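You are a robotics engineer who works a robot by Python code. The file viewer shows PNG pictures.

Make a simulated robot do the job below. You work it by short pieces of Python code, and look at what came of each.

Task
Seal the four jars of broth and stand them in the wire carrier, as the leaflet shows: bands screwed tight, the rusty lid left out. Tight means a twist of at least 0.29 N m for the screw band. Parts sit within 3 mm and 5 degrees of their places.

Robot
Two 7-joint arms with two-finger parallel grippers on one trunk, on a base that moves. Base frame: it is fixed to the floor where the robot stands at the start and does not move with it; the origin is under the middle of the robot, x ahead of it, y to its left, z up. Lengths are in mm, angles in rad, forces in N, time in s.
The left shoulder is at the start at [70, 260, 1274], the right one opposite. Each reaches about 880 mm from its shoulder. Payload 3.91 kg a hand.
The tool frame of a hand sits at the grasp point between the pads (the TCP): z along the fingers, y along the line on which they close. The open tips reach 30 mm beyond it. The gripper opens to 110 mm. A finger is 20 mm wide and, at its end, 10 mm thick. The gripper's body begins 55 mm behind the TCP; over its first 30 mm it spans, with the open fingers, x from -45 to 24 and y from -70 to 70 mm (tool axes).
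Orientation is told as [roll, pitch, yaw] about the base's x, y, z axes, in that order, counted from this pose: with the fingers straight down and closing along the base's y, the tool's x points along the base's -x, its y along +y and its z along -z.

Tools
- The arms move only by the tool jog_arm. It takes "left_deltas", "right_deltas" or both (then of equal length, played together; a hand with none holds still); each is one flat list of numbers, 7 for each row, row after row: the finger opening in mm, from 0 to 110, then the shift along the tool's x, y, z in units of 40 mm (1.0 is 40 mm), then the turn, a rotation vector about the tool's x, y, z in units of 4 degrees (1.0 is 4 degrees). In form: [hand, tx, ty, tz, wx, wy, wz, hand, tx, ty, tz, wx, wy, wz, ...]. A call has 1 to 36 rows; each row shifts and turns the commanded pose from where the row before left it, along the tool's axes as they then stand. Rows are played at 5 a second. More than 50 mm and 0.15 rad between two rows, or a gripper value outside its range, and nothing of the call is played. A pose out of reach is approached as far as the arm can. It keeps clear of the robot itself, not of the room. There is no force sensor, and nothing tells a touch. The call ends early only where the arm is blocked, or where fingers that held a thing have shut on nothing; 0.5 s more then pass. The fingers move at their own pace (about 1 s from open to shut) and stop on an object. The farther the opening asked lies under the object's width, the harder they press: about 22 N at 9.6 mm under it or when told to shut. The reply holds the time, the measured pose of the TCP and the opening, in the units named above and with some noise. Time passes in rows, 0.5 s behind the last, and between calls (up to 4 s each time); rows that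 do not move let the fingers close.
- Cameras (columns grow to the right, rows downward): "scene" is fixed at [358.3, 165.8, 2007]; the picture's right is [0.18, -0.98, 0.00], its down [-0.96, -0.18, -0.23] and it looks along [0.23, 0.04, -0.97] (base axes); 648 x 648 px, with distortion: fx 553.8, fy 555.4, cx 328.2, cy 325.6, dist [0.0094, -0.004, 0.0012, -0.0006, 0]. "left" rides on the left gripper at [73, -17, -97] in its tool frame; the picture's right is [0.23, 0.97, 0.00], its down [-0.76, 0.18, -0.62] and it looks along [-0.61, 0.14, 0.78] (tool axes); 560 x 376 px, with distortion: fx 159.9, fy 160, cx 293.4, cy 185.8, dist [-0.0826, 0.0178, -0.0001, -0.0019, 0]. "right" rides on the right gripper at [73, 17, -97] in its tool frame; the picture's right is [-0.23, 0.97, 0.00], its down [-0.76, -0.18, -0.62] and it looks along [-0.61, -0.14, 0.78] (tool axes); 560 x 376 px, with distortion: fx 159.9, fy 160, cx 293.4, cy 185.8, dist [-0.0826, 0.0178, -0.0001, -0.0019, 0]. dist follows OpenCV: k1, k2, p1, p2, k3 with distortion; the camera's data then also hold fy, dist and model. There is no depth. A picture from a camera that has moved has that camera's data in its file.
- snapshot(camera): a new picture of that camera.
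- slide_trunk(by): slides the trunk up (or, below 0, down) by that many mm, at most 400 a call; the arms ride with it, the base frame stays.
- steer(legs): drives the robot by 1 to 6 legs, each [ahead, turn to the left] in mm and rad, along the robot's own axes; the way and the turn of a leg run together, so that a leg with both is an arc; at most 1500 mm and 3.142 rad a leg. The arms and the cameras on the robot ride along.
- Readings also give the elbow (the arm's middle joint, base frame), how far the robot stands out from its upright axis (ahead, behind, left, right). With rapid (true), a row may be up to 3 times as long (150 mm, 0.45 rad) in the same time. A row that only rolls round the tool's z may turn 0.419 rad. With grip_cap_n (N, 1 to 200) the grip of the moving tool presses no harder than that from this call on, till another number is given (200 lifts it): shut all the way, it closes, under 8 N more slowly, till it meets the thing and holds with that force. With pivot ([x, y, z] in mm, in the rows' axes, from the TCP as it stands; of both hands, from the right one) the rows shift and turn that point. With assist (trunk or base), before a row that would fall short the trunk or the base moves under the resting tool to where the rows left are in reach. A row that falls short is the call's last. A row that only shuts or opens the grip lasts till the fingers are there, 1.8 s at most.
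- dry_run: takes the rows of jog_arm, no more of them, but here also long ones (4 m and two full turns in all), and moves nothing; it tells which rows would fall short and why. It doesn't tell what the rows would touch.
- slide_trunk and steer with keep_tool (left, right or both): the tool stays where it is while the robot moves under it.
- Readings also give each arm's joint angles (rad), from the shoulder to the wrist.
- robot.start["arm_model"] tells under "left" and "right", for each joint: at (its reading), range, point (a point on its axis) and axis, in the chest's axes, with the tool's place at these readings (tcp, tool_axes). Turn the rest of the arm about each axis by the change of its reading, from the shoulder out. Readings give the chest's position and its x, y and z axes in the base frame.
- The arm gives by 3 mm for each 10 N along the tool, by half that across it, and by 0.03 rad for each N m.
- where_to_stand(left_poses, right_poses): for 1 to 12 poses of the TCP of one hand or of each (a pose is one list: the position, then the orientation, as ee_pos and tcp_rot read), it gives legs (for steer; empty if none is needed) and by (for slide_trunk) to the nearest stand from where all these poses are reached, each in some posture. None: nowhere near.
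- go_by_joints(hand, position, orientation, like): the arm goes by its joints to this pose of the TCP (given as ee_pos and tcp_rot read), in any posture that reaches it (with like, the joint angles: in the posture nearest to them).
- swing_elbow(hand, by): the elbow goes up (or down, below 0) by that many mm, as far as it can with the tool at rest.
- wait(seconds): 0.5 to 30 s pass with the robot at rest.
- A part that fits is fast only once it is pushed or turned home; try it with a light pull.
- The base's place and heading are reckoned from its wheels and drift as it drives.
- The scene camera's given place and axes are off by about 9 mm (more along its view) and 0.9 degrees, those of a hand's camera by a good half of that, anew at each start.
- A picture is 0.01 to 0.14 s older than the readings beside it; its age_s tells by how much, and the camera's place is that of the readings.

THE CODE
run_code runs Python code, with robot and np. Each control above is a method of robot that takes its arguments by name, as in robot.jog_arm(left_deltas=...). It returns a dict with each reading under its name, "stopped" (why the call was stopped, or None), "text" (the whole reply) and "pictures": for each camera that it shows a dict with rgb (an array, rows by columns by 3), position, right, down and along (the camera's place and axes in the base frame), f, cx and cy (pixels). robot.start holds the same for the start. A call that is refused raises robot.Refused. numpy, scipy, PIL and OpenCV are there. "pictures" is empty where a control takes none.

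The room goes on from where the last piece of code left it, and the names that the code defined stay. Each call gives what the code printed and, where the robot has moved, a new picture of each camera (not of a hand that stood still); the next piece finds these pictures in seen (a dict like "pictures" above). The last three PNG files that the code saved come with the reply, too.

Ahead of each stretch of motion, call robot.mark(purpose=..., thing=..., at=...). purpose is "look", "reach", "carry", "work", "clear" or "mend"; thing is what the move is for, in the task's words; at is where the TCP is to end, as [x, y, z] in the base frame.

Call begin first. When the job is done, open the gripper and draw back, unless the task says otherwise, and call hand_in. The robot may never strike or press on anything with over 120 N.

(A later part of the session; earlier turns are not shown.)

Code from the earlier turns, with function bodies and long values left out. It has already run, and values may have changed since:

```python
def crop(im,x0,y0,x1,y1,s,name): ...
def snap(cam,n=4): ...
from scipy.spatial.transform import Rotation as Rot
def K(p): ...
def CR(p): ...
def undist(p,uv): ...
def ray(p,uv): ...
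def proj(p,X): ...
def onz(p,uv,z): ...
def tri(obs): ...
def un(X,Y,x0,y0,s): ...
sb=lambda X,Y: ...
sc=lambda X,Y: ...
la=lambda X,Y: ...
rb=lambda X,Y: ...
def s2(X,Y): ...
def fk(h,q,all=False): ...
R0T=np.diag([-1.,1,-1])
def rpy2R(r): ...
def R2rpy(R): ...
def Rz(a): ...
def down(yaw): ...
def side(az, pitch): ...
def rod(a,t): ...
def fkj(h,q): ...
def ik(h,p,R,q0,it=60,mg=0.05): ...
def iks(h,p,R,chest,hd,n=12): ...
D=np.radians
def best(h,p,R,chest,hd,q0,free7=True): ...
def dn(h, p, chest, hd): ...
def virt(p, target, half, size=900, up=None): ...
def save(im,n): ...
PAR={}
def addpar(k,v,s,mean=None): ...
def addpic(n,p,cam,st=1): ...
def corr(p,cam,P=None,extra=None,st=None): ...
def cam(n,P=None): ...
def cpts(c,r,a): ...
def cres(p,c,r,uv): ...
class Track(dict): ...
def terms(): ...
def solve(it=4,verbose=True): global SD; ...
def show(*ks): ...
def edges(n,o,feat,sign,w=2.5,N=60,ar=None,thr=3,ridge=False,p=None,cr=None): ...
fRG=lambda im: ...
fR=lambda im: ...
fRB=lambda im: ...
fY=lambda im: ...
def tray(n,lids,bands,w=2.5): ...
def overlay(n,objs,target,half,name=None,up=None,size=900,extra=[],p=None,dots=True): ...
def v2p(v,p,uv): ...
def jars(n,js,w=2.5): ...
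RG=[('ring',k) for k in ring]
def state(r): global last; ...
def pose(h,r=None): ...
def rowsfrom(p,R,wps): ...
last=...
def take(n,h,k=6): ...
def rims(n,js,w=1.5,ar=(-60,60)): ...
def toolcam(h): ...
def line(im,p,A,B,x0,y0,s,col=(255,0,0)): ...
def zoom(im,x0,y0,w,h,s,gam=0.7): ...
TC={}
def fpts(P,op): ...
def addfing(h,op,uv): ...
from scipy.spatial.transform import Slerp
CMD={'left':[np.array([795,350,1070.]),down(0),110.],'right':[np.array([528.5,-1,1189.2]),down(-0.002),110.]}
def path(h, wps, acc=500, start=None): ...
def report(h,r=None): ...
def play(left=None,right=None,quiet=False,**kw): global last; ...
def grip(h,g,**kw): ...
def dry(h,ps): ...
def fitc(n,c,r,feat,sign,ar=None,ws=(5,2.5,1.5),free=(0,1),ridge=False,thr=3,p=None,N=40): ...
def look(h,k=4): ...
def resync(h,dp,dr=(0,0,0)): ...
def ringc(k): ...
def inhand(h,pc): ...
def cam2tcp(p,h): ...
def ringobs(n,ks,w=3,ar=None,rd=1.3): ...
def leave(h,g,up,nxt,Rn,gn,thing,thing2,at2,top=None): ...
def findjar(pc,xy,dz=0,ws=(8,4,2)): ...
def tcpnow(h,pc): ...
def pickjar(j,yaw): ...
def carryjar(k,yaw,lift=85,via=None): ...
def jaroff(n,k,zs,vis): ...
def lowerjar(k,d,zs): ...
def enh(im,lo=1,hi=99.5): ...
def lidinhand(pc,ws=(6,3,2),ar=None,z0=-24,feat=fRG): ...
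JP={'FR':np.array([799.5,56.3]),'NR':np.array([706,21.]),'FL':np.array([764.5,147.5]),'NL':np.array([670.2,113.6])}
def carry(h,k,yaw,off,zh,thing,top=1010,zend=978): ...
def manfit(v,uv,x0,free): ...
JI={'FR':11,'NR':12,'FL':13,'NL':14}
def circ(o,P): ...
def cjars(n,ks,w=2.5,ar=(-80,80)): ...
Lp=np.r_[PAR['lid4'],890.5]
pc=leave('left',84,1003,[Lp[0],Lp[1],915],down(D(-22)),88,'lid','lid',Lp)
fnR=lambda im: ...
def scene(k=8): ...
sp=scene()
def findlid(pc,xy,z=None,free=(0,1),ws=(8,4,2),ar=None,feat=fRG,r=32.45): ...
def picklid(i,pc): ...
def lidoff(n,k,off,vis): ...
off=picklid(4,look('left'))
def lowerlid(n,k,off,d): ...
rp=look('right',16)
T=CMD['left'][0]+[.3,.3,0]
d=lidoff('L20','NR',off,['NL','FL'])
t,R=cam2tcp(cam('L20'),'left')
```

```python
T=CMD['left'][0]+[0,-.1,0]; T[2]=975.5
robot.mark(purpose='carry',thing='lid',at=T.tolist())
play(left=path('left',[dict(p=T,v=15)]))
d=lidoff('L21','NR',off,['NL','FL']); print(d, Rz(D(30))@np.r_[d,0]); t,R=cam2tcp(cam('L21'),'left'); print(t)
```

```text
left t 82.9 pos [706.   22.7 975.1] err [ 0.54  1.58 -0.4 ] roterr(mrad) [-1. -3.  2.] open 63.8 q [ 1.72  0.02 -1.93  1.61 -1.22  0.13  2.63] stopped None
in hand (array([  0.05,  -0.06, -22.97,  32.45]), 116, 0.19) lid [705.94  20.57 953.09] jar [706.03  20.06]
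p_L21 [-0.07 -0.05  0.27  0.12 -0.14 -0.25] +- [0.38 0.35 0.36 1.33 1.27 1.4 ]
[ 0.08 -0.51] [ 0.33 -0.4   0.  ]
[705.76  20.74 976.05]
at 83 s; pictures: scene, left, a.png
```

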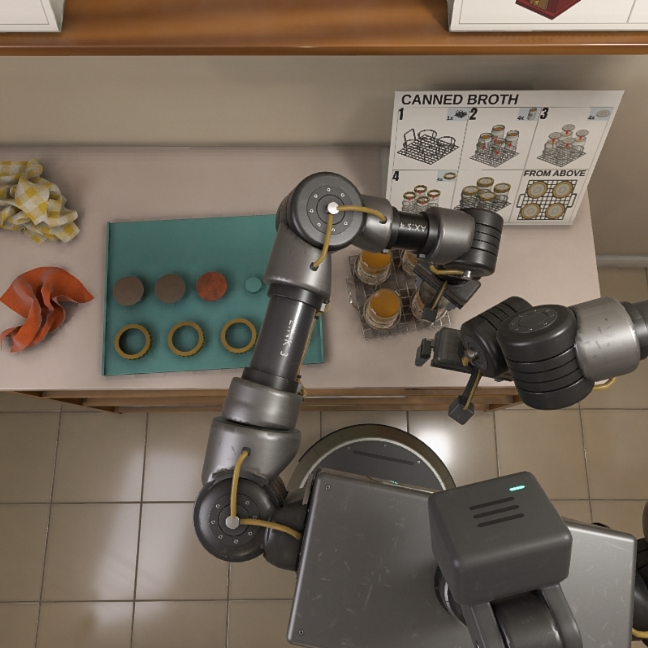

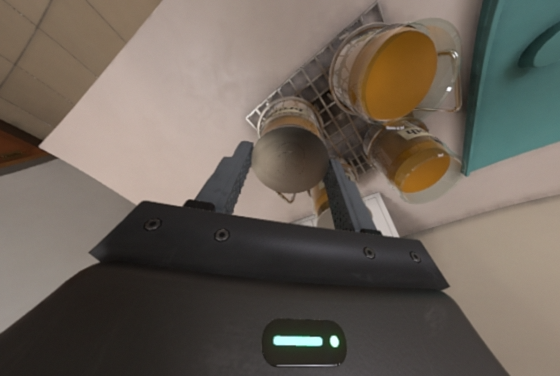

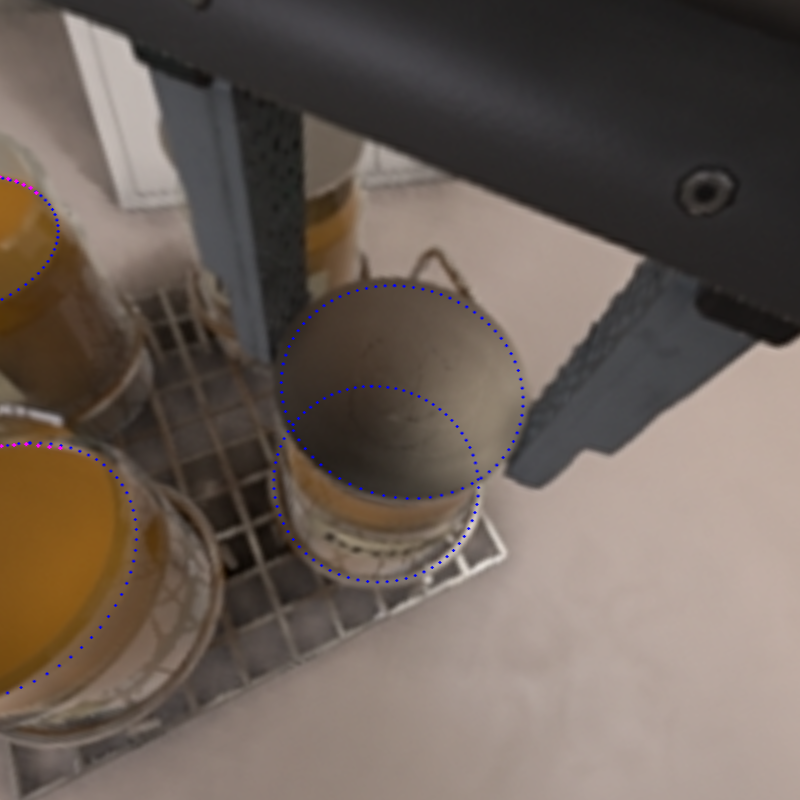

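```python
def picklid(i,pc):
    a=findlid(pc,PAR['lid%d'%i],free=(0,1,2)); t=cam2tcp(pc,'left')[0]; print('lid',a,'tcp',t)
    assert np.linalg.norm(a[0][:2]-PAR['lid%d'%i])<3.5 and a[1]>45
    rel=a[0][:3]+[0,0,24]-t; T=0.6*(CMD['left'][0]+rel)+0.4*np.r_[PAR['lid%d'%i],890.3]
    robot.mark(purpose='reach',thing='lid',at=T.tolist())
    play(left=path('left',[dict(p=T,g=80,v=50)]))
    a=lidinhand(look('left'),ar=[(-65,65),(115,245)]); print('before closing',a)
    assert abs(a[0][0])<3.5 and abs(a[0][1])<4 and -26.2<a[0][2]<-20.5
    grip('left',50,grip_cap_n=10); assert 62<last['left_opening']<66
    a=lidinhand(look('left'),ar=[(-60,60),(120,240)]); print('in hand',a); return a[0][:3]
Lp=np.r_[PAR['lid2'],890]
pc=leave('left',84,1003,[Lp[0],Lp[1],915],down(D(-22)),88,'lid','lid',Lp)
print('after opening',findlid(inhand('left',pc),off,off[2],ws=(3,2),ar=[(-60,60),(120,240)],feat=fnR))
sp=scene(); print(findlid(sp,JP['NR'],952.5,ws=(2,1.5),feat=fnR),JP['NR'])
overlay(None,[],[740,80,920],130,'b.png',p=sp,extra=[(np.r_[JP[k],952.5],32.5) for k in ['FR','NR']],size=700);
off=picklid(2,look('left'))
play(left=carry('left','FL',-22,off,985,'lid'))
d=lidoff('L22','FL',off,['NL']); print(d)
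```

```text
left t 87.6 pos [637.8 565.7 916. ] err [-0.35  2.08  1.  ] roterr(mrad) [ 4.  3. -1.] open 87.9 q [ 1.77  1.23 -2.21  1.63 -1.12  0.04  1.58] stopped None
after opening (array([  0.5 ,   0.04, -22.97,  32.45]), 111, 0.22)
(array([710.21,  20.98, 952.5 ,  32.45]), 2, 0.0) [706.    20.08]
lid (array([638.6 , 563.74, 866.49,  32.45]), 60, 0.1) tcp [638.53 565.81 916.55]
left t 88.7 pos [640.4 562.5 888.6] err [ 2.21  0.12 -0.88] roterr(mrad) [ 4.  3. -1.] open 79.7 q [ 1.69  1.2  -2.21  1.6  -1.04  0.02  1.58] stopped None
before closing (array([ -1.71,   0.7 , -23.53,  32.45]), 120, 0.1)
left t 90.1 pos [640.6 562.5 889.1] err [ 2.41  0.12 -0.38] roterr(mrad) [ 2.  1. -1.] open 64.3 q [ 1.69  1.2  -2.21  1.6  -1.05  0.03  1.58] stopped None
in hand (array([ -2.27,  -0.  , -24.19,  32.45]), 120, 0.1)
left t 93.6 pos [766.8 147.6 983. ] err [ 0.24  1.31 -2.  ] roterr(mrad) [ 3.  2. -2.] open 64.3 q [ 1.75  0.27 -1.99  1.56 -1.2   0.18  2.47] stopped None
in hand (array([ -2.4 ,  -0.05, -24.19,  32.45]), 108, 0.13) lid [765.2  147.03 960.57] jar [764.53 147.35]
p_L22 [-0.21 -0.04 -0.17  0.13 -0.2  -0.14] +- [0.41 0.44 0.46 1.42 1.45 1.45]
[-0.67  0.32]
at 94 s; pictures: scene, left, b.png, a.png
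```

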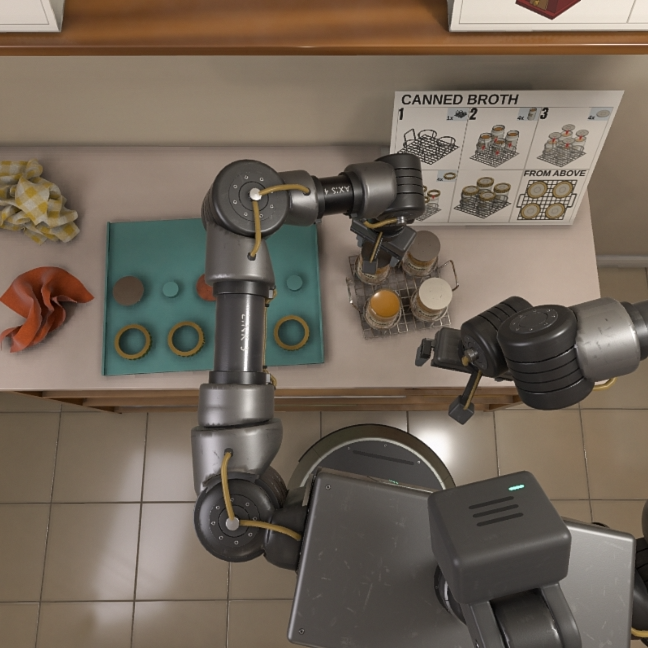

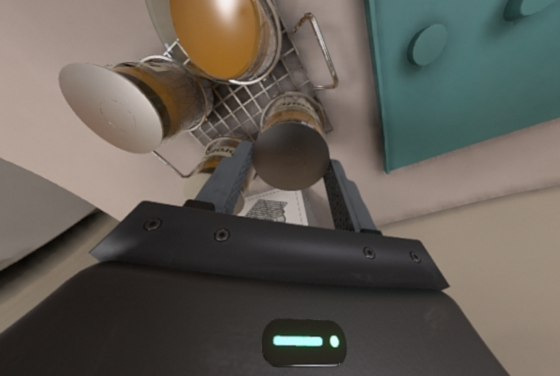

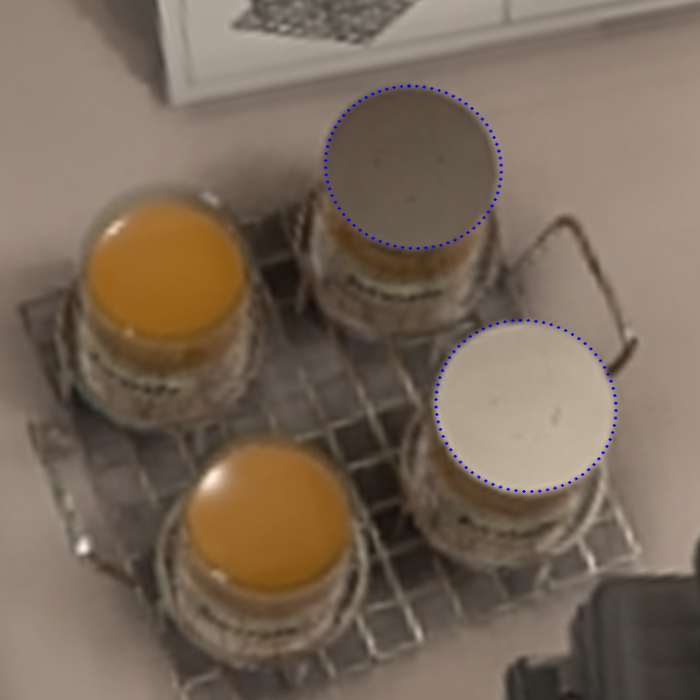

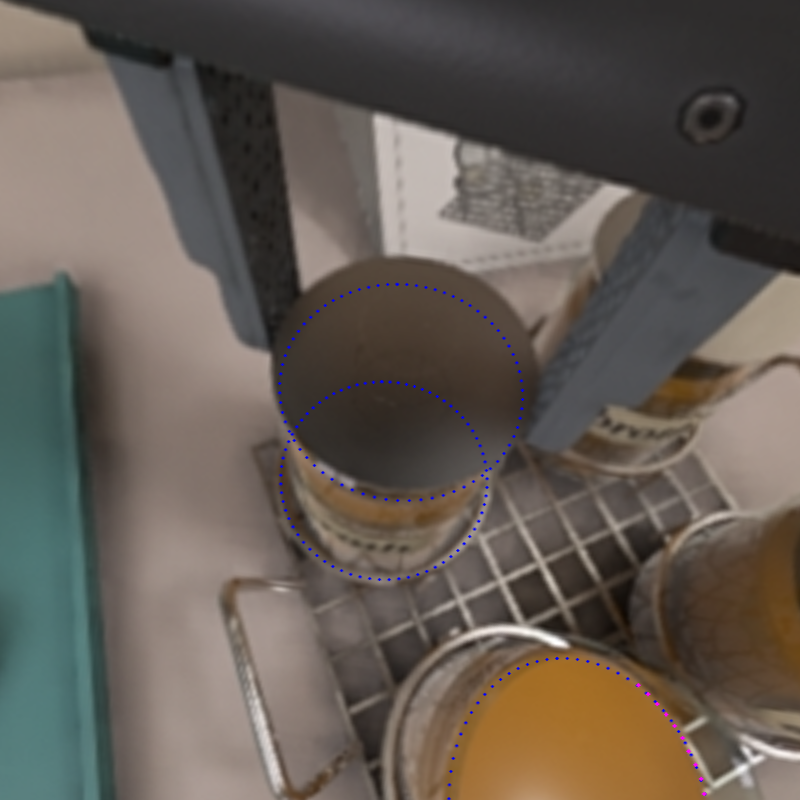

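```python
def lowerlid(n,k,off,d):
    t,R=cam2tcp(cam(n),'left'); zt=(t+R@R0T@off)[2]
    T=CMD['left'][0]+[.8*d[0],.8*d[1],952.0-zt]
    play(left=path('left',[dict(p=T+[0,0,5],v=12,b=1),dict(p=T,v=12)]))
    pc=look('left'); t=tcpnow('left',pc); c=t+pose('left')[1]@R0T@off; print('lid at',c,PAR['jar%d'%JI[k]])
    return np.linalg.norm(c[:2]-PAR['jar%d'%JI[k]])<2 and c[2]<954.5
ok=lowerlid('L22','FL',off,d)
if ok:
    Lp=np.r_[PAR['lid1'],890]
    pc=leave('left',84,1003,[Lp[0],Lp[1],915],down(D(-22)),88,'lid','lid',Lp)
    print('after opening',findlid(inhand('left',pc),off,off[2],ws=(3,2),ar=[(-60,60),(120,240)],feat=fnR))
    sp=scene(); print(findlid(sp,JP['FL'],952.5,ws=(2,1.5),feat=fnR),JP['FL']); print(findlid(sp,JP['NR'],952.5,ws=(2,1.5),feat=fY),JP['NR'])
    overlay(None,[],[740,80,920],130,'b.png',p=sp,extra=[(np.r_[JP[k],952.5],32.5) for k in ['FR','NR','FL']],size=700);
    print('NL',findjar(sp,JP['NL'],-4,ws=(2,1.5)),JP['NL'])
    off=picklid(1,look('left'))
    play(left=carry('left','NL',-25,off,985,'lid'))
    d=lidoff('L23','NL',off,[]); print(d)
```

```text
left t 94.6 pos [765.7 146.3 976.6] err [-0.32 -0.24  0.17] roterr(mrad) [ 2.  0. -0.] open 64.3 q [ 1.74  0.27 -1.99  1.56 -1.2   0.17  2.46] stopped None
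lid at [763.78 147.45 953.11] [764.53 147.35]
left t 99.1 pos [616.8 649.3 915.1] err [0.29 0.49 0.1 ] roterr(mrad) [ 2.  0. -0.] open 88.2 q [ 1.73  1.31 -2.17  1.4  -1.13  0.11  1.29] stopped None
after opening (array([ -2.55,  -0.29, -24.19,  32.45]), 115, 0.11)
(array([763.73, 147.18, 952.5 ,  32.45]), 28, 0.07) [764.45 147.14]
(array([705.12,  20.64, 952.5 ,  32.45]), 60, 0.09) [706.    20.08]
NL (array([670.86, 113.68, 935.53,  28.06]), 39, 0.28) [670.68 113.44]
lid (array([616.66, 648.74, 866.44,  32.45]), 60, 0.09) tcp [618.29 649.06 914.91]
left t 100.2 pos [615.4 648.5 889.3] err [-0.13 -0.12 -1.14] roterr(mrad) [ 1. -0.  1.] open 80.0 q [ 1.65  1.29 -2.18  1.38 -1.06  0.11  1.3 ] stopped None
before closing (array([  0.44,   0.27, -24.25,  32.45]), 120, 0.1)
left t 101.6 pos [615.8 648.8 889.4] err [ 0.27  0.18 -1.04] roterr(mrad) [-0. -0.  1.] open 64.2 q [ 1.65  1.29 -2.17  1.38 -1.06  0.12  1.29] stopped None
in hand (array([  0.28,  -0.  , -24.09,  32.45]), 120, 0.1)
left t 105.7 pos [671.8 112.1 985.3] err [ 1.37 -1.46  0.3 ] roterr(mrad) [ 2. -7.  4.] open 64.2 q [ 1.75  0.26 -1.93  1.94 -1.22  0.05  2.79] stopped None
in hand (array([  0.62,   0.06, -24.09,  32.45]), 55, 0.23) lid [672.56 112.13 961.56] jar [670.47 113.07]
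p_L23 [0. 0. 0. 0. 0. 0.] +- [0.6 0.6 0.6 1.5 1.5 1.5]
[-2.09  0.94]
at 106 s; pictures: scene, left, b.png, a.png
```

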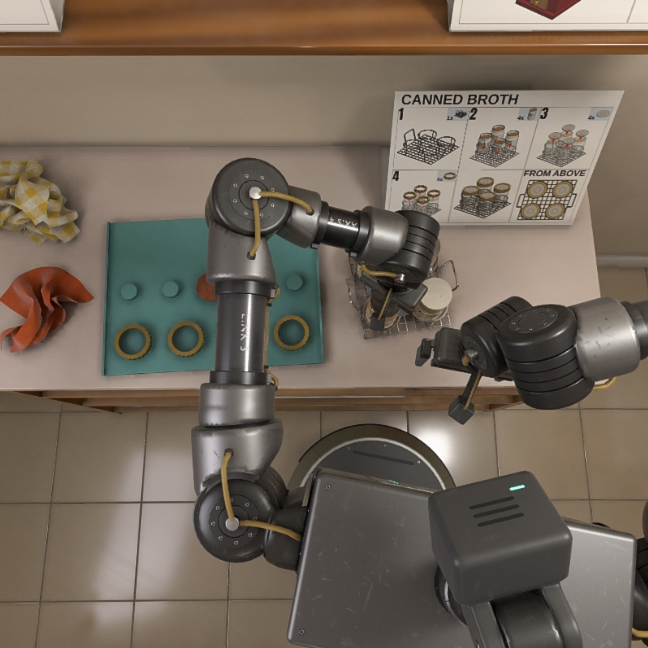

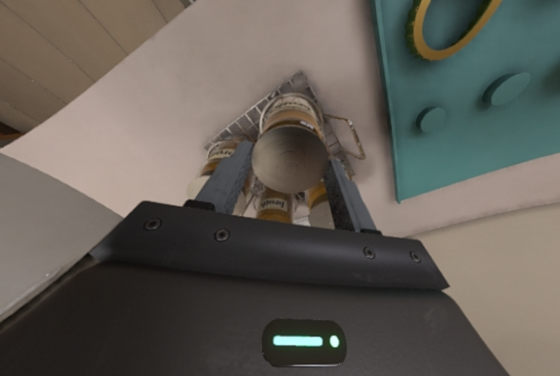

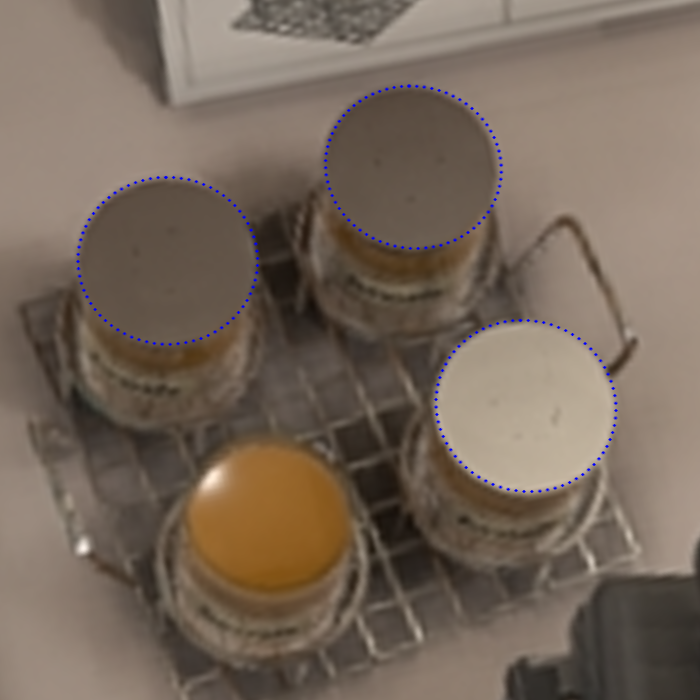

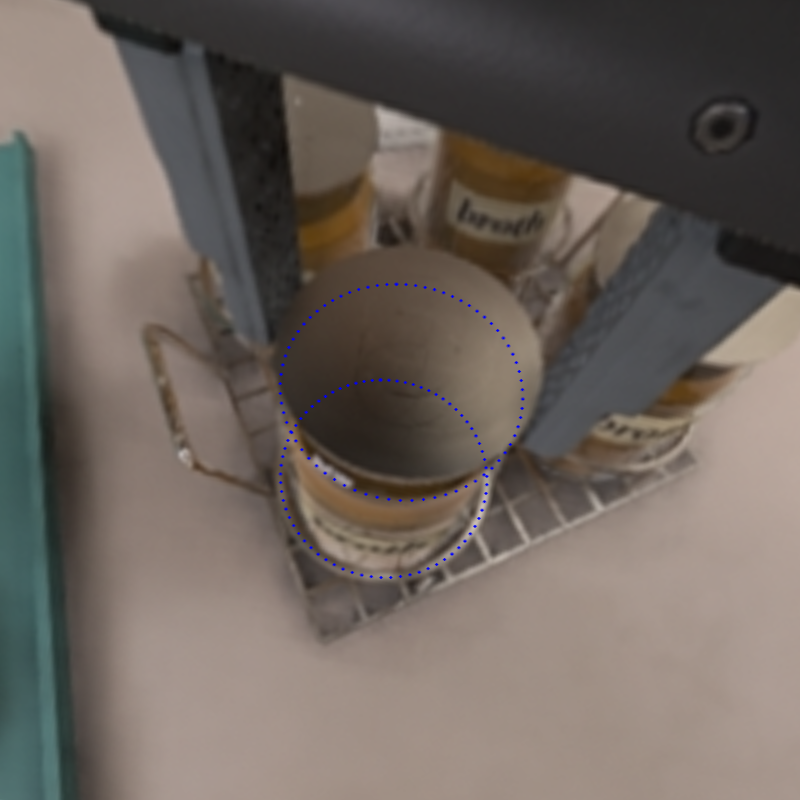

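```python
ok=lowerlid('L23','NL',off,d); print(ok)
# finger outline, from the left camera: outer side of the -y finger on its x=+10 face
tc=corr(TC['left'],'left')
for uv in [(213,134.5),(209,137),(200,148.5),(189,149.5),(163,170),(146,188)]:
    dd=ray(tc,uv)[0]; s=(10-tc['position'][0])/dd[0]; print(uv,tc['position']+s*dd)
# handles
v5=virt(cam('L5'),[750,70,880],130); v17=virt(cam('L17'),np.r_[np.array([799.5,56.3])+[-30,20],900],130); v11=virt(cam('L11'),[730,110,880],130); v13=virt(cam('L13'),[690,110,880],130); v2=virt(cam('L2'),[780,100,870],130,up=[0,0,1]); vs=virt(cam('S0'),[740,80,870],140)
def incar(X): return Rz(-PAR['car'][2])@(X-np.r_[PAR['car'][:2],0])
for nme,o in [('left far',[(v11,(100,500)),(v13,(124,322))]),('left near',[(v11,(215,735)),(v13,(186,508))]),('right far',[(v17,(745,358)),(v2,(470,112)),(v11,(790,187))])]:
    X,e=tri([(p,np.array(u,float)) for p,u in o]); print(nme,incar(X),e)
```

```text
left t 107.0 pos [669.4 112.4 975.2] err [ 0.64 -1.91  0.11] roterr(mrad) [ 2. -8.  4.] open 64.2 q [ 1.73  0.27 -1.94  1.94 -1.22  0.03  2.79] stopped None
lid at [670.2  112.36 952.06] [670.47 113.07]
True
(213, 134.5) [ 10.   -64.63  29.25]
(209, 137) [ 10.   -65.55  23.77]
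(200, 148.5) [ 10.   -63.92   4.94]
(189, 149.5) [ 10.   -69.44   1.23]
(163, 170) [ 10.   -71.18 -23.38]
(146, 188) [ 10.   -70.16 -38.13]
left far [ 31.59 111.56 894.58] [array([-1.8,  0.7]), array([ 1.5, -0.3])]
left near [-29.   111.15 896.76] [array([ 1.6, -0.9]), array([-1.5,  0.4])]
right far [  25.85 -107.44  906.3 ] [array([-1.4, -2.4]), array([1.8, 5.7]), array([ 6.3, -2.9])]
at 107 s; pictures: scene, left
```

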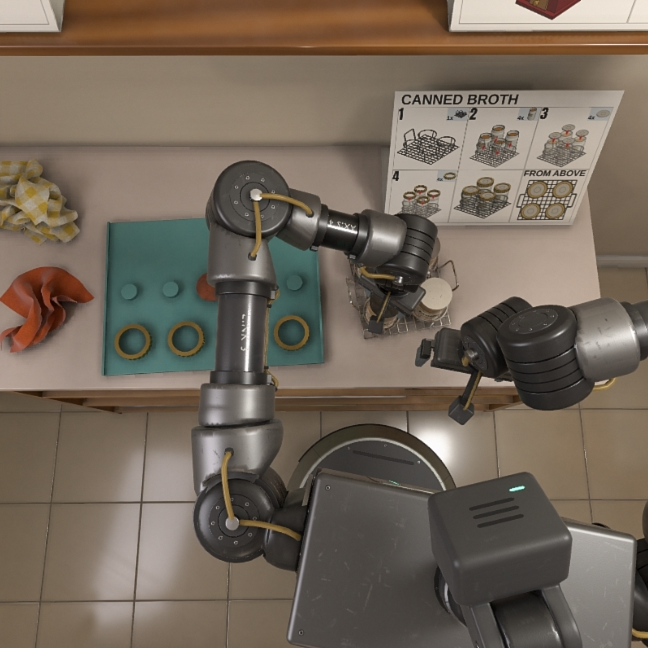

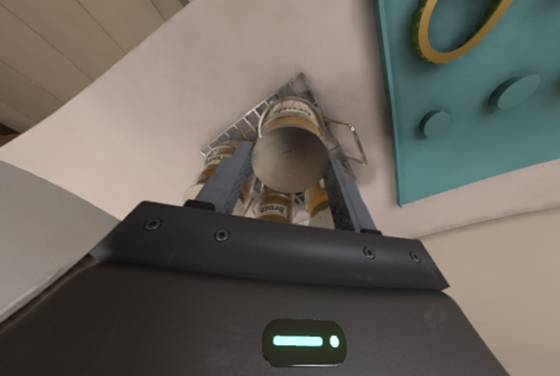

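```python
ca=PAR['car'][2]
def holdpose(k,az,back=0,up=0,pitch=8,zc=911):
    R=side(ca+D(az),D(pitch)); return np.r_[JP[k],zc+up]-R[:,2]*(18+back),R
print(last['chest position'])
for cz in [1174,1130]:
  for hdd in [0,10]:
    ch=np.array([211,1,cz]); print('chest',cz,'heading',hdd)
    for h,nme,(p,R) in [('right','FR',holdpose('FR',90)),('right','FRb',holdpose('FR',90,55,10)),('right','NR',holdpose('NR',90)),('right','NL20',holdpose('NL',15)),('left','FL',holdpose('FL',-90)),('left','NL',holdpose('NL',-90)),
                    ('right','topFL',(np.r_[JP['FL'],975],down(D(-60)))),('right','topNL',(np.r_[JP['NL'],975],down(D(-60)))),('left','topFR',(np.r_[JP['FR'],1010],down(D(-22)))),('left','topNR',(np.r_[JP['NR'],1010],down(D(-30))))]:
        o=iks(h,p,R,ch,D(hdd),25); o=[x for x in o if x[1][2]<-.8] or o; print('  ',h,nme,len(o),(round(o[0][0],2),o[0][1],o[0][2].round()) if o else None)
```

```text
[210.0, 0.0, 1273.2]
chest 1174 heading 0
   right FR 10 (np.float64(0.6), array([ 1.29,  0.2 , -1.8 ,  0.89, -0.07,  1.18, -2.01]), array([ 642., -303., 1064.]))
   right FRb 6 (np.float64(0.54), array([ 1.29,  0.19, -2.03,  0.69,  0.73,  1.32, -1.35]), array([ 639., -305., 1056.]))
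   right NR 5 (np.float64(0.61), array([ 1.11,  0.45, -1.38,  1.41, -0.65,  0.82, -2.39]), array([ 600., -398., 1021.]))
   right NL20 4 (np.float64(0.14), array([ 1.58, -0.26, -2.27,  2.04, -0.88, -1.72, -0.04]), array([ 641., -139., 1158.]))
   left FL 6 (np.float64(0.73), array([ 0.61,  0.84, -0.81,  1.79, -0.48,  0.31, -2.24]), array([453., 527., 965.]))
   left NL 4 (np.float64(0.4), array([ 0.49,  0.94, -0.93,  2.11, -0.28,  0.1 , -2.23]), array([412., 551., 968.]))
   right topFL 0 None
   right topNL 4 (np.float64(0.1), array([ 1.9 , -0.3 , -1.8 ,  1.36, -1.31,  0.37, -1.99]), array([ 617., -118., 1281.]))
   left topFR 6 (np.float64(0.22), array([ 1.99, -0.  , -2.05,  1.27, -1.24,  0.54,  2.44]), array([ 632.,  232., 1315.]))
   left topNR 1 (np.float64(0.13), array([ 2.27, -0.1 , -2.31,  1.73, -0.67,  0.58,  2.87]), array([ 580.,  202., 1401.]))
chest 1174 heading 10
   right FR 3 (np.float64(0.47), array([ 1.14,  0.46, -1.3 ,  1.09, -0.79,  0.95, -2.53]), array([ 669., -325., 1035.]))
   right FRb 8 (np.float64(0.79), array([ 1.32,  0.58, -1.77,  1.16, -0.07,  1.12, -2.03]), array([ 672., -367., 1084.]))
   right NR 6 (np.float64(0.38), array([ 1.44,  0.66, -2.18,  1.64,  0.35,  0.75, -1.91]), array([ 666., -399., 1115.]))
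   right NL20 4 (np.float64(0.18), array([-0.01, -0.01, -0.88,  2.18,  0.56, -0.68,  2.82]), array([ 337., -214.,  796.]))
   left FL 5 (np.float64(0.88), array([ 1.11,  0.7 , -1.57,  1.64, -0.05,  0.41, -2.04]), array([ 468.,  534., 1036.]))
   left NL 5 (np.float64(0.54), array([ 0.74,  0.75, -1.15,  1.98, -0.32,  0.14, -2.21]), array([399., 540., 966.]))
   right topFL 3 (np.float64(0.15), array([ 1.92, -0.26, -2.07,  1.08, -1.2 ,  0.58, -2.14]), array([ 641.,  -64., 1284.]))
   right topNL 5 (np.float64(0.18), array([ 2.22, -0.22, -2.29,  1.7 , -0.64,  0.53, -1.55]), array([ 605.,  -88., 1377.]))
   left topFR 3 (np.float64(0.08), array([ 2.05, -0.32, -2.31,  1.04, -0.97,  0.83,  2.45]), array([ 576.,  186., 1318.]))
   left topNR 4 (np.float64(0.19), array([ 2.07, -0.21, -1.98,  1.45, -1.11,  0.55,  2.56]), array([ 573.,  220., 1339.]))
chest 1130 heading 0
   right FR 9 (np.float64(0.64), array([ 1.37,  0.24, -1.82,  1.  , -0.01,  1.12, -1.9 ]), array([ 646., -321., 1047.]))
   right FRb 6 (np.float64(0.71), array([ 1.4 ,  0.31, -1.8 ,  0.96, -0.04,  1.24, -1.91]), array([ 644., -345., 1059.]))
   right NR 4 (np.float64(0.78), array([ 1.35,  0.5 , -1.78,  1.53, -0.1 ,  0.84, -2.01]), array([ 618., -415., 1049.]))
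   right NL20 5 (np.float64(0.23), array([ 1.63, -0.17, -2.14,  2.14, -0.81, -1.68, -0.23]), array([ 650., -170., 1134.]))
   left FL 5 (np.float64(0.64), array([ 0.75,  0.92, -0.95,  1.87, -0.38,  0.28, -2.1 ]), array([465., 546., 960.]))
   left NL 6 (np.float64(0.31), array([ 1.15,  1.05, -1.77,  2.2 ,  0.17,  0.04, -2.07]), array([ 475.,  574., 1037.]))
   right topFL 0 None
   right topNL 3 (np.float64(0.1), array([ 1.98, -0.3 , -1.75,  1.34, -1.36,  0.45, -2.01]), array([ 607., -119., 1265.]))
   left topFR 3 (np.float64(0.21), array([ 2.08, -0.02, -2.08,  1.24, -1.25,  0.64,  2.42]), array([ 618.,  226., 1301.]))
   left topNR 2 (np.float64(0.19), array([ 2.31, -0.05, -2.21,  1.7 , -0.8 ,  0.65,  2.81]), array([ 571.,  217., 1370.]))
chest 1130 heading 10
   right FR 5 (np.float64(0.45), array([ 1.14,  0.46, -1.12,  1.14, -0.97,  0.85, -2.55]), array([ 670., -328.,  996.]))
   right FRb 2 (np.float64(0.58), array([ 1.45,  0.6 , -1.99,  1.24,  0.3 ,  1.08, -1.71]), array([ 678., -373., 1079.]))
   right NR 5 (np.float64(0.79), array([ 1.29,  0.77, -1.7 ,  1.72, -0.14,  0.74, -2.05]), array([ 643., -431., 1045.]))
   right NL20 5 (np.float64(0.25), array([ 0.24,  0.04, -1.15,  2.27,  1.01, -0.82,  2.68]), array([ 422., -213.,  764.]))
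   left FL 6 (np.float64(0.81), array([ 0.93,  0.68, -1.09,  1.7 , -0.46,  0.33, -2.14]), array([451., 527., 955.]))
   left NL 3 (np.float64(0.45), array([ 1.23,  0.81, -1.78,  2.06,  0.11,  0.1 , -2.01]), array([ 451.,  565., 1030.]))
   right topFL 1 (np.float64(0.14), array([ 1.99, -0.26, -2.04,  1.03, -1.28,  0.64, -2.2 ]), array([ 631.,  -62., 1263.]))
   right topNL 2 (np.float64(0.29), array([ 2.12, -0.11, -1.97,  1.64, -1.06,  0.51, -1.72]), array([ 632., -119., 1315.]))
   left topFR 5 (np.float64(0.06), array([ 2.02, -0.35, -2.13,  0.81, -1.35,  0.8 ,  2.13]), array([ 575.,  174., 1267.]))
   left topNR 2 (np.float64(0.18), array([ 2.2 , -0.22, -2.04,  1.45, -1.03,  0.68,  2.58]), array([ 550.,  213., 1334.]))
at 107 s; pictures: none, as the robot has not moved
```

```python
Bp=np.r_[PAR['band1'],885]
p=CMD['left'][0].copy()
robot.mark(purpose='clear',thing='lid',at=[p[0],p[1],1005])
grip('left',84,quiet=True)
robot.mark(purpose='reach',thing='screw band',at=Bp.tolist())
play(left=path('left',[dict(p=[p[0],p[1],1008],v=200,b=18),dict(p=[Bp[0],Bp[1],1015],R=down(D(-10)),g=96,v=240)]))
r=robot.slide_trunk(by=-100); last=r; print(r['text'])
for h in CMD: CMD[h][0]=CMD[h][0]+[0,0,-100]; report(h)
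S24=snap('scene',12); sp=corr(S24,'scene')
LP={}
for k,f in [('FR',fnR),('FL',fnR),('NR',fY),('NL',fY)]: a=findlid(sp,JP[k],952.5,ws=(2,1.5),feat=f); LP[k]=a[0][:2]; print(k,a,JP[k])
overlay(None,[],[740,80,920],130,'b.png',p=sp,extra=[(np.r_[JP[k],952.5],32.5) for k in JP],size=800);
```

```text
left t 111.0 pos [ 538.5  526.4 1008.2] err [ 25.8  -84.35  -6.8 ] roterr(mrad) [  1.   4. -44.] open 95.9 q [ 2.46  1.47 -2.54  2.14 -1.46  0.02  1.98] stopped None
time_s: 112.8
left_ee_pos: [538.6, 526.7, 908.6]
left_tcp_rot: [0.0, 0.004, -0.219]
left_opening: 95.9
left_joint angles: [2.468, 1.471, -2.548, 2.145, -1.463, 0.023, 1.986]
left_elbow: [332.4, 636.6, 1202.6]
right_ee_pos: [527.0, -1.9, 1090.7]
right_tcp_rot: [0.001, 0.0, -0.002]
right_opening: 110.1
right_joint angles: [2.135, 0.016, -1.443, 2.175, -1.326, 0.529, -2.447]
right_elbow: [599.0, -235.1, 1379.3]
trunk travel left (down, up): [-684.0, 256.0]
robot x, y, heading: [212.0, 3.8, -0.003]
stands out: [472.0, 284.0, 708.0, 323.0]
chest position: [209.8, 0.8, 1175.2]
chest axes: [[1.0, 0.0018, 0.0002], [-0.0018, 1.0, 0.0001], [-0.0002, -0.0001, 1.0]]
left t 112.8 pos [538.6 526.7 908.6] err [ 25.9  -84.05  -6.4 ] roterr(mrad) [  1.   4. -44.] open 95.9 q [ 2.47  1.47 -2.55  2.15 -1.46  0.02  1.99] stopped None
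right t 112.8 pos [ 527.    -1.9 1090.7] err [-1.5 -0.9  1.5] roterr(mrad) [ 1. -0. -0.] open 110.1 q [ 2.13  0.02 -1.44  2.17 -1.33  0.53 -2.45] stopped None
FR (array([799.28,  57.31, 952.5 ,  32.45]), 42, 0.11) [799.71  55.9 ]
FL (array([763.74, 147.13, 952.5 ,  32.45]), 27, 0.06) [764.45 147.14]
NR (array([705.14,  20.66, 952.5 ,  32.45]), 60, 0.08) [706.    20.08]
NL (array([669.29, 112.78, 952.5 ,  32.45]), 59, 0.11) [670.68 113.44]
at 113 s; pictures: scene, right, left, b.png
```

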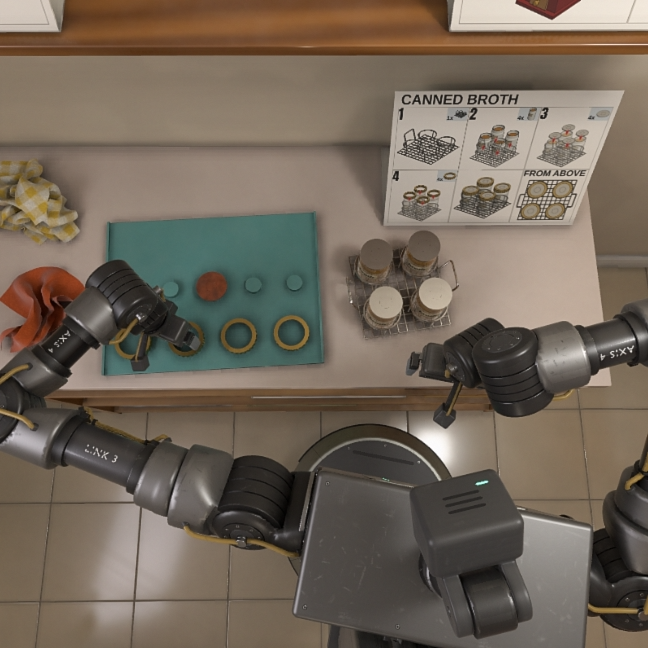

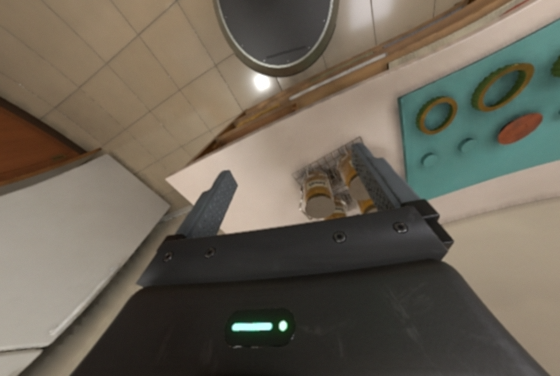

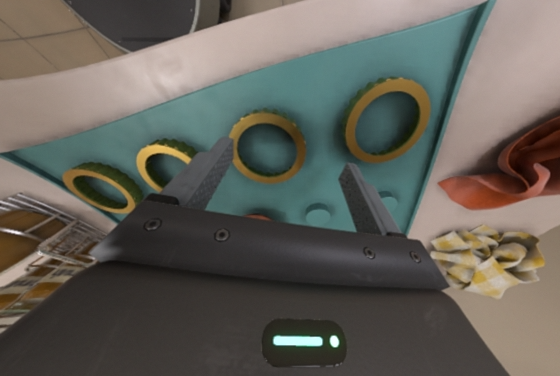

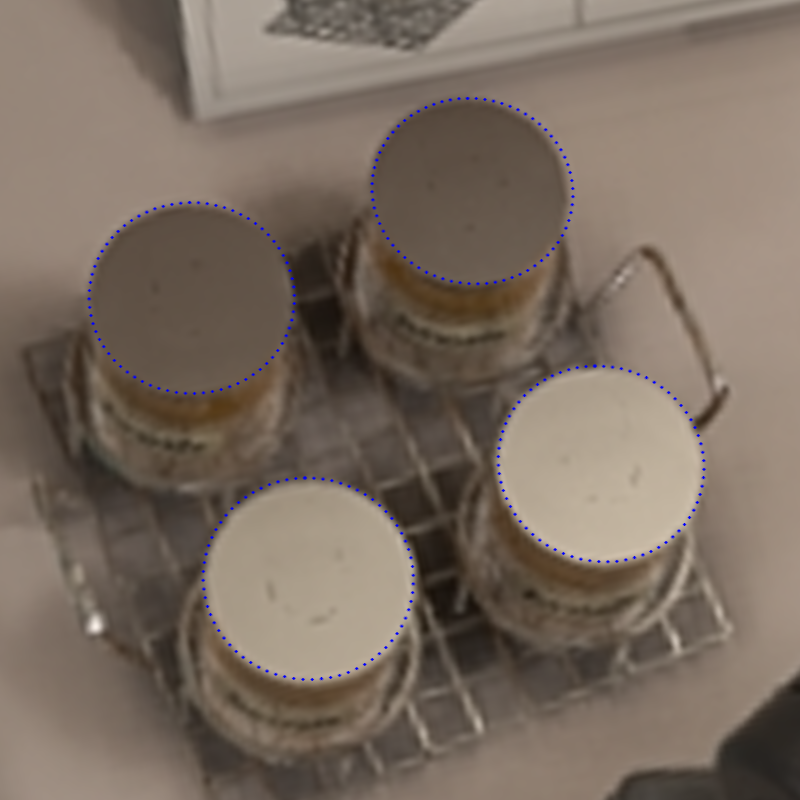

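```python
p,R=pose('left'); CMD['left']=[p,R,96.]; resync('right',[-1,-.5,.8],[0,0,0])
def DR(h,wps,start=None):
    s=CMD[h] if start is None else start
    r=robot.dry_run(**{h+'_deltas':rowsfrom(s[0],s[1],[(w[0],w[1],90) for w in wps])}); return r['text']
print(robot.dry_run(left_deltas=[96,0,0,0,0,0,0]))
B=lambda i,z:np.r_[PAR['band%d'%i],z]
Jz=lambda k,z:np.r_[JP[k],z]
print(DR('left',[(B(2,905),down(D(-12))),(B(2,885),down(D(-12))),(B(2,905),down(D(-12))),([660,290,1010],down(0)),(Jz('FR',1010),down(0)),(Jz('FR',975),down(0)),(Jz('FR',975),down(D(-110))),(Jz('FR',975),down(D(-220))),(Jz('FR',975),down(D(-325)))]))
print(DR('left',[([600,450,915],down(D(-12))),(B(1,915),down(D(-12))),(B(1,885),down(D(-12)))]))
print(DR('left',[([600,450,915],down(D(-12))),([600,620,915],down(D(-12))),(B(1,915),down(D(-12))),(B(1,885),down(D(-12)))]))
hp,hR=holdpose('FR',90); hb=holdpose('FR',90,55,10)[0]
Rm=Slerp([0,1],Rot.from_matrix([CMD['right'][1],hR]))(.75).as_matrix()
print(DR('right',[([740,-90,1020],Rm),(hb,hR),(hp,hR),(hb,hR),(holdpose('NR',90,55,10)[0],hR),holdpose('NR',90)]))
for cz in [1175,1274]:
  for hdd in [0,10,20,30,38]:
    ch=np.array([211,1,cz]); print('chest',cz,'heading',hdd)
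    for h,nme,(p,R) in [('left','b1',(B(1,905),down(D(hdd-60)))),('right','b4',(B(4,905),down(D(hdd-60)))),('right','b3',(B(3,905),down(D(hdd-60)))),('left','FL',holdpose('FL',-90)),('right','NL',holdpose('NL',12))]:
        o=iks(h,p,R,ch,D(hdd),20); o=[x for x in o if x[1][2]<-.8 and x[1][0]>.5]; print('  ',h,nme,len(o),(round(o[0][0],2),o[0][1],o[0][2].round()) if o else None)
```

```text
{'stopped': None, 'text': 'every row is in reach', 'every row is in reach': '', 'pictures': {}}
every row is in reach
left hand would fall short: row 2, 3 (row 2: joint 3, 5 at its end (1 is at the shoulder); short by 76.0 mm and 0.0 rad; another posture of the arm reaches the last pose; with assist the robot looks for a place from which the rows are in reach)
left hand would fall short: row 3, 4 (row 3: joint 3, 5 at its end (1 is at the shoulder); short by 56.0 mm and 0.0 rad; another posture of the arm reaches the last pose; with assist the robot looks for a place from which the rows are in reach)
every row is in reach
chest 1175 heading 0
   left b1 0 None
   right b4 0 None
   right b3 0 None
   left FL 5 (np.float64(0.73), array([ 0.63,  0.85, -0.85,  1.79, -0.44,  0.31, -2.23]), array([454., 530., 971.]))
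   right NL 3 (np.float64(0.11), array([ 1.31, -0.13, -1.95,  2.  , -1.35, -1.81, -0.01]), array([ 636., -180., 1068.]))
chest 1175 heading 10
   left b1 1 (np.float64(0.15), array([ 2.17,  1.29, -2.37,  1.84, -1.32,  0.09,  1.02]), array([ 286.,  642., 1227.]))
   right b4 0 None
   right b3 0 None
   left FL 5 (np.float64(0.88), array([ 1.07,  0.7 , -1.5 ,  1.63, -0.1 ,  0.41, -2.07]), array([ 465.,  533., 1028.]))
   right NL 2 (np.float64(0.12), array([ 1.46, -0.01, -2.2 ,  2.16, -0.65, -1.89, -0.4 ]), array([ 688., -149., 1115.]))
chest 1175 heading 20
   left b1 3 (np.float64(0.17), array([ 1.89,  1.02, -2.11,  1.7 , -1.29,  0.13,  1.18]), array([ 285.,  632., 1231.]))
   right b4 0 None
   right b3 0 None
   left FL 4 (np.float64(0.76), array([ 1.01,  0.42, -1.27,  1.42, -0.44,  0.47, -2.24]), array([433., 495., 994.]))
   right NL 0 None
chest 1175 heading 30
   left b1 1 (np.float64(0.31), array([ 1.89,  0.69, -2.2 ,  1.53, -1.15,  0.26,  1.34]), array([ 288.,  602., 1253.]))
   right b4 2 (np.float64(0.21), array([ 1.81, -0.19, -1.95,  1.49, -1.17,  0.26, -1.97]), array([ 662.,   76., 1250.]))
   right b3 0 None
   left FL 3 (np.float64(0.58), array([ 1.14,  0.18, -1.47,  1.19, -0.36,  0.62, -2.2 ]), array([ 422.,  464., 1019.]))
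   right NL 0 None
chest 1175 heading 38
   left b1 3 (np.float64(0.28), array([ 1.81,  0.47, -2.12,  1.33, -1.19,  0.31,  1.39]), array([ 286.,  576., 1242.]))
   right b4 1 (np.float64(0.21), array([ 1.76,  0.  , -1.88,  1.66, -1.25,  0.17, -2.01]), array([ 702.,   92., 1238.]))
   right b3 1 (np.float64(0.09), array([ 1.7 , -0.31, -1.86,  1.06, -1.34,  0.27, -2.28]), array([ 613.,  167., 1212.]))
   left FL 8 (np.float64(0.35), array([ 1.17, -0.05, -1.51,  0.94, -0.42,  0.76, -2.25]), array([ 411.,  423., 1031.]))
   right NL 0 None
chest 1274 heading 0
   left b1 3 (np.float64(0.31), array([ 0.85,  1.6 , -1.27,  1.83, -1.16, -0.09,  0.74]), array([ 302.,  640., 1268.]))
   right b4 0 None
   right b3 0 None
   left FL 6 (np.float64(0.29), array([ 1.21,  0.73, -2.27,  1.51,  0.71,  0.39, -1.87]), array([ 552.,  496., 1150.]))
   right NL 5 (np.float64(0.16), array([ 0.58,  0.11, -1.82,  1.74,  1.14, -0.61, -2.84]), array([ 484., -273.,  954.]))
chest 1274 heading 10
   left b1 5 (np.float64(0.36), array([ 1.74,  1.27, -2.21,  1.74, -1.1 , -0.03,  0.97]), array([ 307.,  642., 1279.]))
   right b4 0 None
   right b3 0 None
   left FL 3 (np.float64(0.67), array([ 1.09,  0.58, -1.9 ,  1.38,  0.31,  0.53, -2.  ]), array([ 489.,  498., 1110.]))
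   right NL 1 (np.float64(0.05), array([ 1.2 , -0.08, -2.23,  1.86, -1.17, -1.96,  0.11]), array([ 654., -130., 1122.]))
chest 1274 heading 20
   left b1 3 (np.float64(0.14), array([ 1.81,  0.91, -2.43,  1.64, -0.9 ,  0.11,  1.22]), array([ 323.,  622., 1312.]))
   right b4 0 None
   right b3 0 None
   left FL 5 (np.float64(0.75), array([ 1.  ,  0.35, -1.59,  1.17, -0.11,  0.66, -2.22]), array([ 444.,  468., 1077.]))
   right NL 0 None
chest 1274 heading 30
   left b1 3 (np.float64(0.4), array([ 1.65,  0.67, -2.16,  1.43, -1.04,  0.14,  1.29]), array([ 304.,  604., 1283.]))
   right b4 1 (np.float64(0.17), array([ 1.62, -0.23, -2.08,  1.38, -1.07,  0.14, -2.03]), array([ 659.,   90., 1278.]))
   right b3 0 None
   left FL 6 (np.float64(0.47), array([ 1.06,  0.07, -1.69,  0.89, -0.12,  0.82, -2.19]), array([ 429.,  421., 1085.]))
   right NL 0 None
chest 1274 heading 38
   left b1 5 (np.float64(0.36), array([ 1.59,  0.45, -2.08,  1.21, -1.11,  0.19,  1.33]), array([ 298.,  576., 1267.]))
   right b4 3 (np.float64(0.26), array([ 1.76, -0.14, -2.3 ,  1.6 , -0.81,  0.17, -1.93]), array([ 670.,  126., 1325.]))
   right b3 2 (np.float64(0.06), array([ 1.46, -0.34, -1.86,  0.88, -1.31,  0.08, -2.42]), array([ 602.,  172., 1229.]))
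   left FL 3 (np.float64(0.18), array([ 1.06, -0.22, -1.96,  0.5 ,  0.23,  1.03, -1.86]), array([ 420.,  354., 1088.]))
   right NL 0 None
at 113 s; pictures: scene
```

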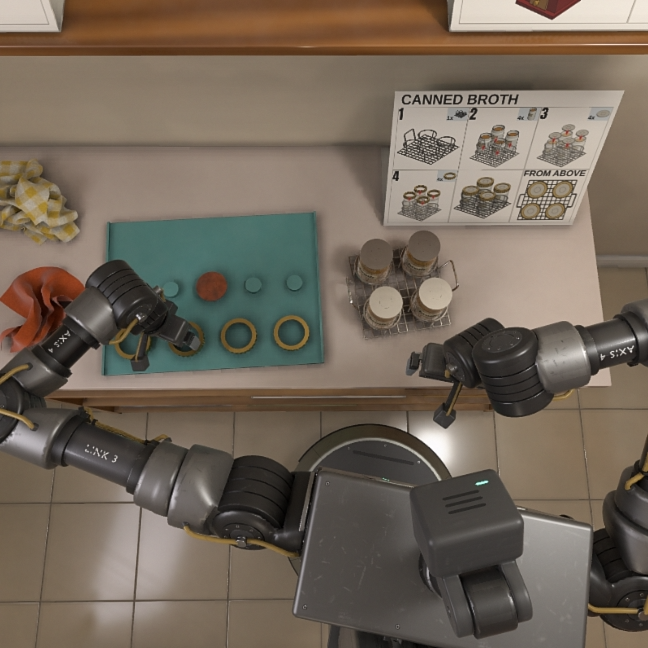

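```python
_play0=play
def play(left=None,right=None,quiet=False,check=True,**kw):
    Q={h:list(x) for h,x in [('left',left),('right',right)] if x}
    n=max(len(x) for x in Q.values())
    if n>1 and check:
        for h in Q: Q[h]+=[Q[h][-1]]*(n-len(Q[h]))
        k=int(np.ceil(n/35)); idx=sorted(set(list(range(k-1,n,k))+[n-1]))
        t=robot.dry_run(**{h+'_deltas':rowsfrom(CMD[h][0],CMD[h][1],[x[i] for i in idx]) for h,x in Q.items()})['text']
        assert t.strip()=='every row is in reach',t
    r=_play0(left,right,quiet,**kw)
    extra=[l for l in r['text'].split('\n') if 'short' in l or 'block' in l]
    if extra: print(r['text']); raise RuntimeError(str(extra))
    return r
def findband(pc,xy,z=None,free=(0,1,2),ws=(5,3,2),ar=None):
    return fitc(None,[xy[0],xy[1],PAR['bandzr'][0] if z is None else z],PAR['bandzr'][2],fRB,1,ar,p=pc,ws=ws,free=free,N=60)
take('L24','left'); tray('L24',[],[1,2,4]); solve(2,False); show('bandzr','band2','p_L24')
print(findband(cam('L24'),PAR['band2']))
Bp=B(2,885.5); Rb=down(D(-12))
pl=path('left',[dict(p=Bp+[0,0,20],R=Rb,g=96,v=70,b=6),dict(p=Bp,v=45)])
hb=holdpose('FR',90,60,18)[0]
pr=path('right',[dict(p=[750,-95,1020],R=Rm,g=86,v=220,b=70),dict(p=hb+[8,-22,14],R=hR,v=170,b=20),dict(p=hb,v=70)],acc=350)
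print(len(pl),len(pr))
robot.mark(purpose='reach',thing='screw band',at=Bp.tolist())
play(left=pl,right=pr)
print(findband(inhand('left',look('left')),[0,0],-20))
take('R25','right')
overlay('R25',RG,np.r_[JP['FR'],915],110,'a.png',up=[0,0,1],extra=[(np.r_[LP[k],952.5],32.45) for k in LP]);
```

```text
bandzr [865.95  36.78  27.96] +- [0.93 0.06 0.05]
band2 [539.49 504.21] +- [0.44 0.32]
p_L24 [-0.09  0.3   0.58 -0.37  0.29  0.32] +- [0.34 0.34 0.34 1.36 0.95 0.87]
(array([539.14, 504.46, 866.39,  27.96]), 60, 0.1)
5 19
left t 117.0 pos [540. 504. 885.] err [ 0.51 -0.21 -0.5 ] roterr(mrad) [ 3. -6.  0.] open 95.9 q [ 2.26  1.44 -2.44  2.19 -1.37 -0.04  2.08] stopped None
right t 117.0 pos [827.1 -14.7 939.5] err [-0.06  1.6  -0.36] roterr(mrad) [ 0. -1.  4.] open 86.0 q [ 1.34  0.2  -1.62  0.72 -0.73  1.31 -2.53] stopped None
(array([ -1.89,  -0.95, -19.8 ,  27.96]), 60, 0.1)
at 117 s; pictures: scene, right, left, a.png
```

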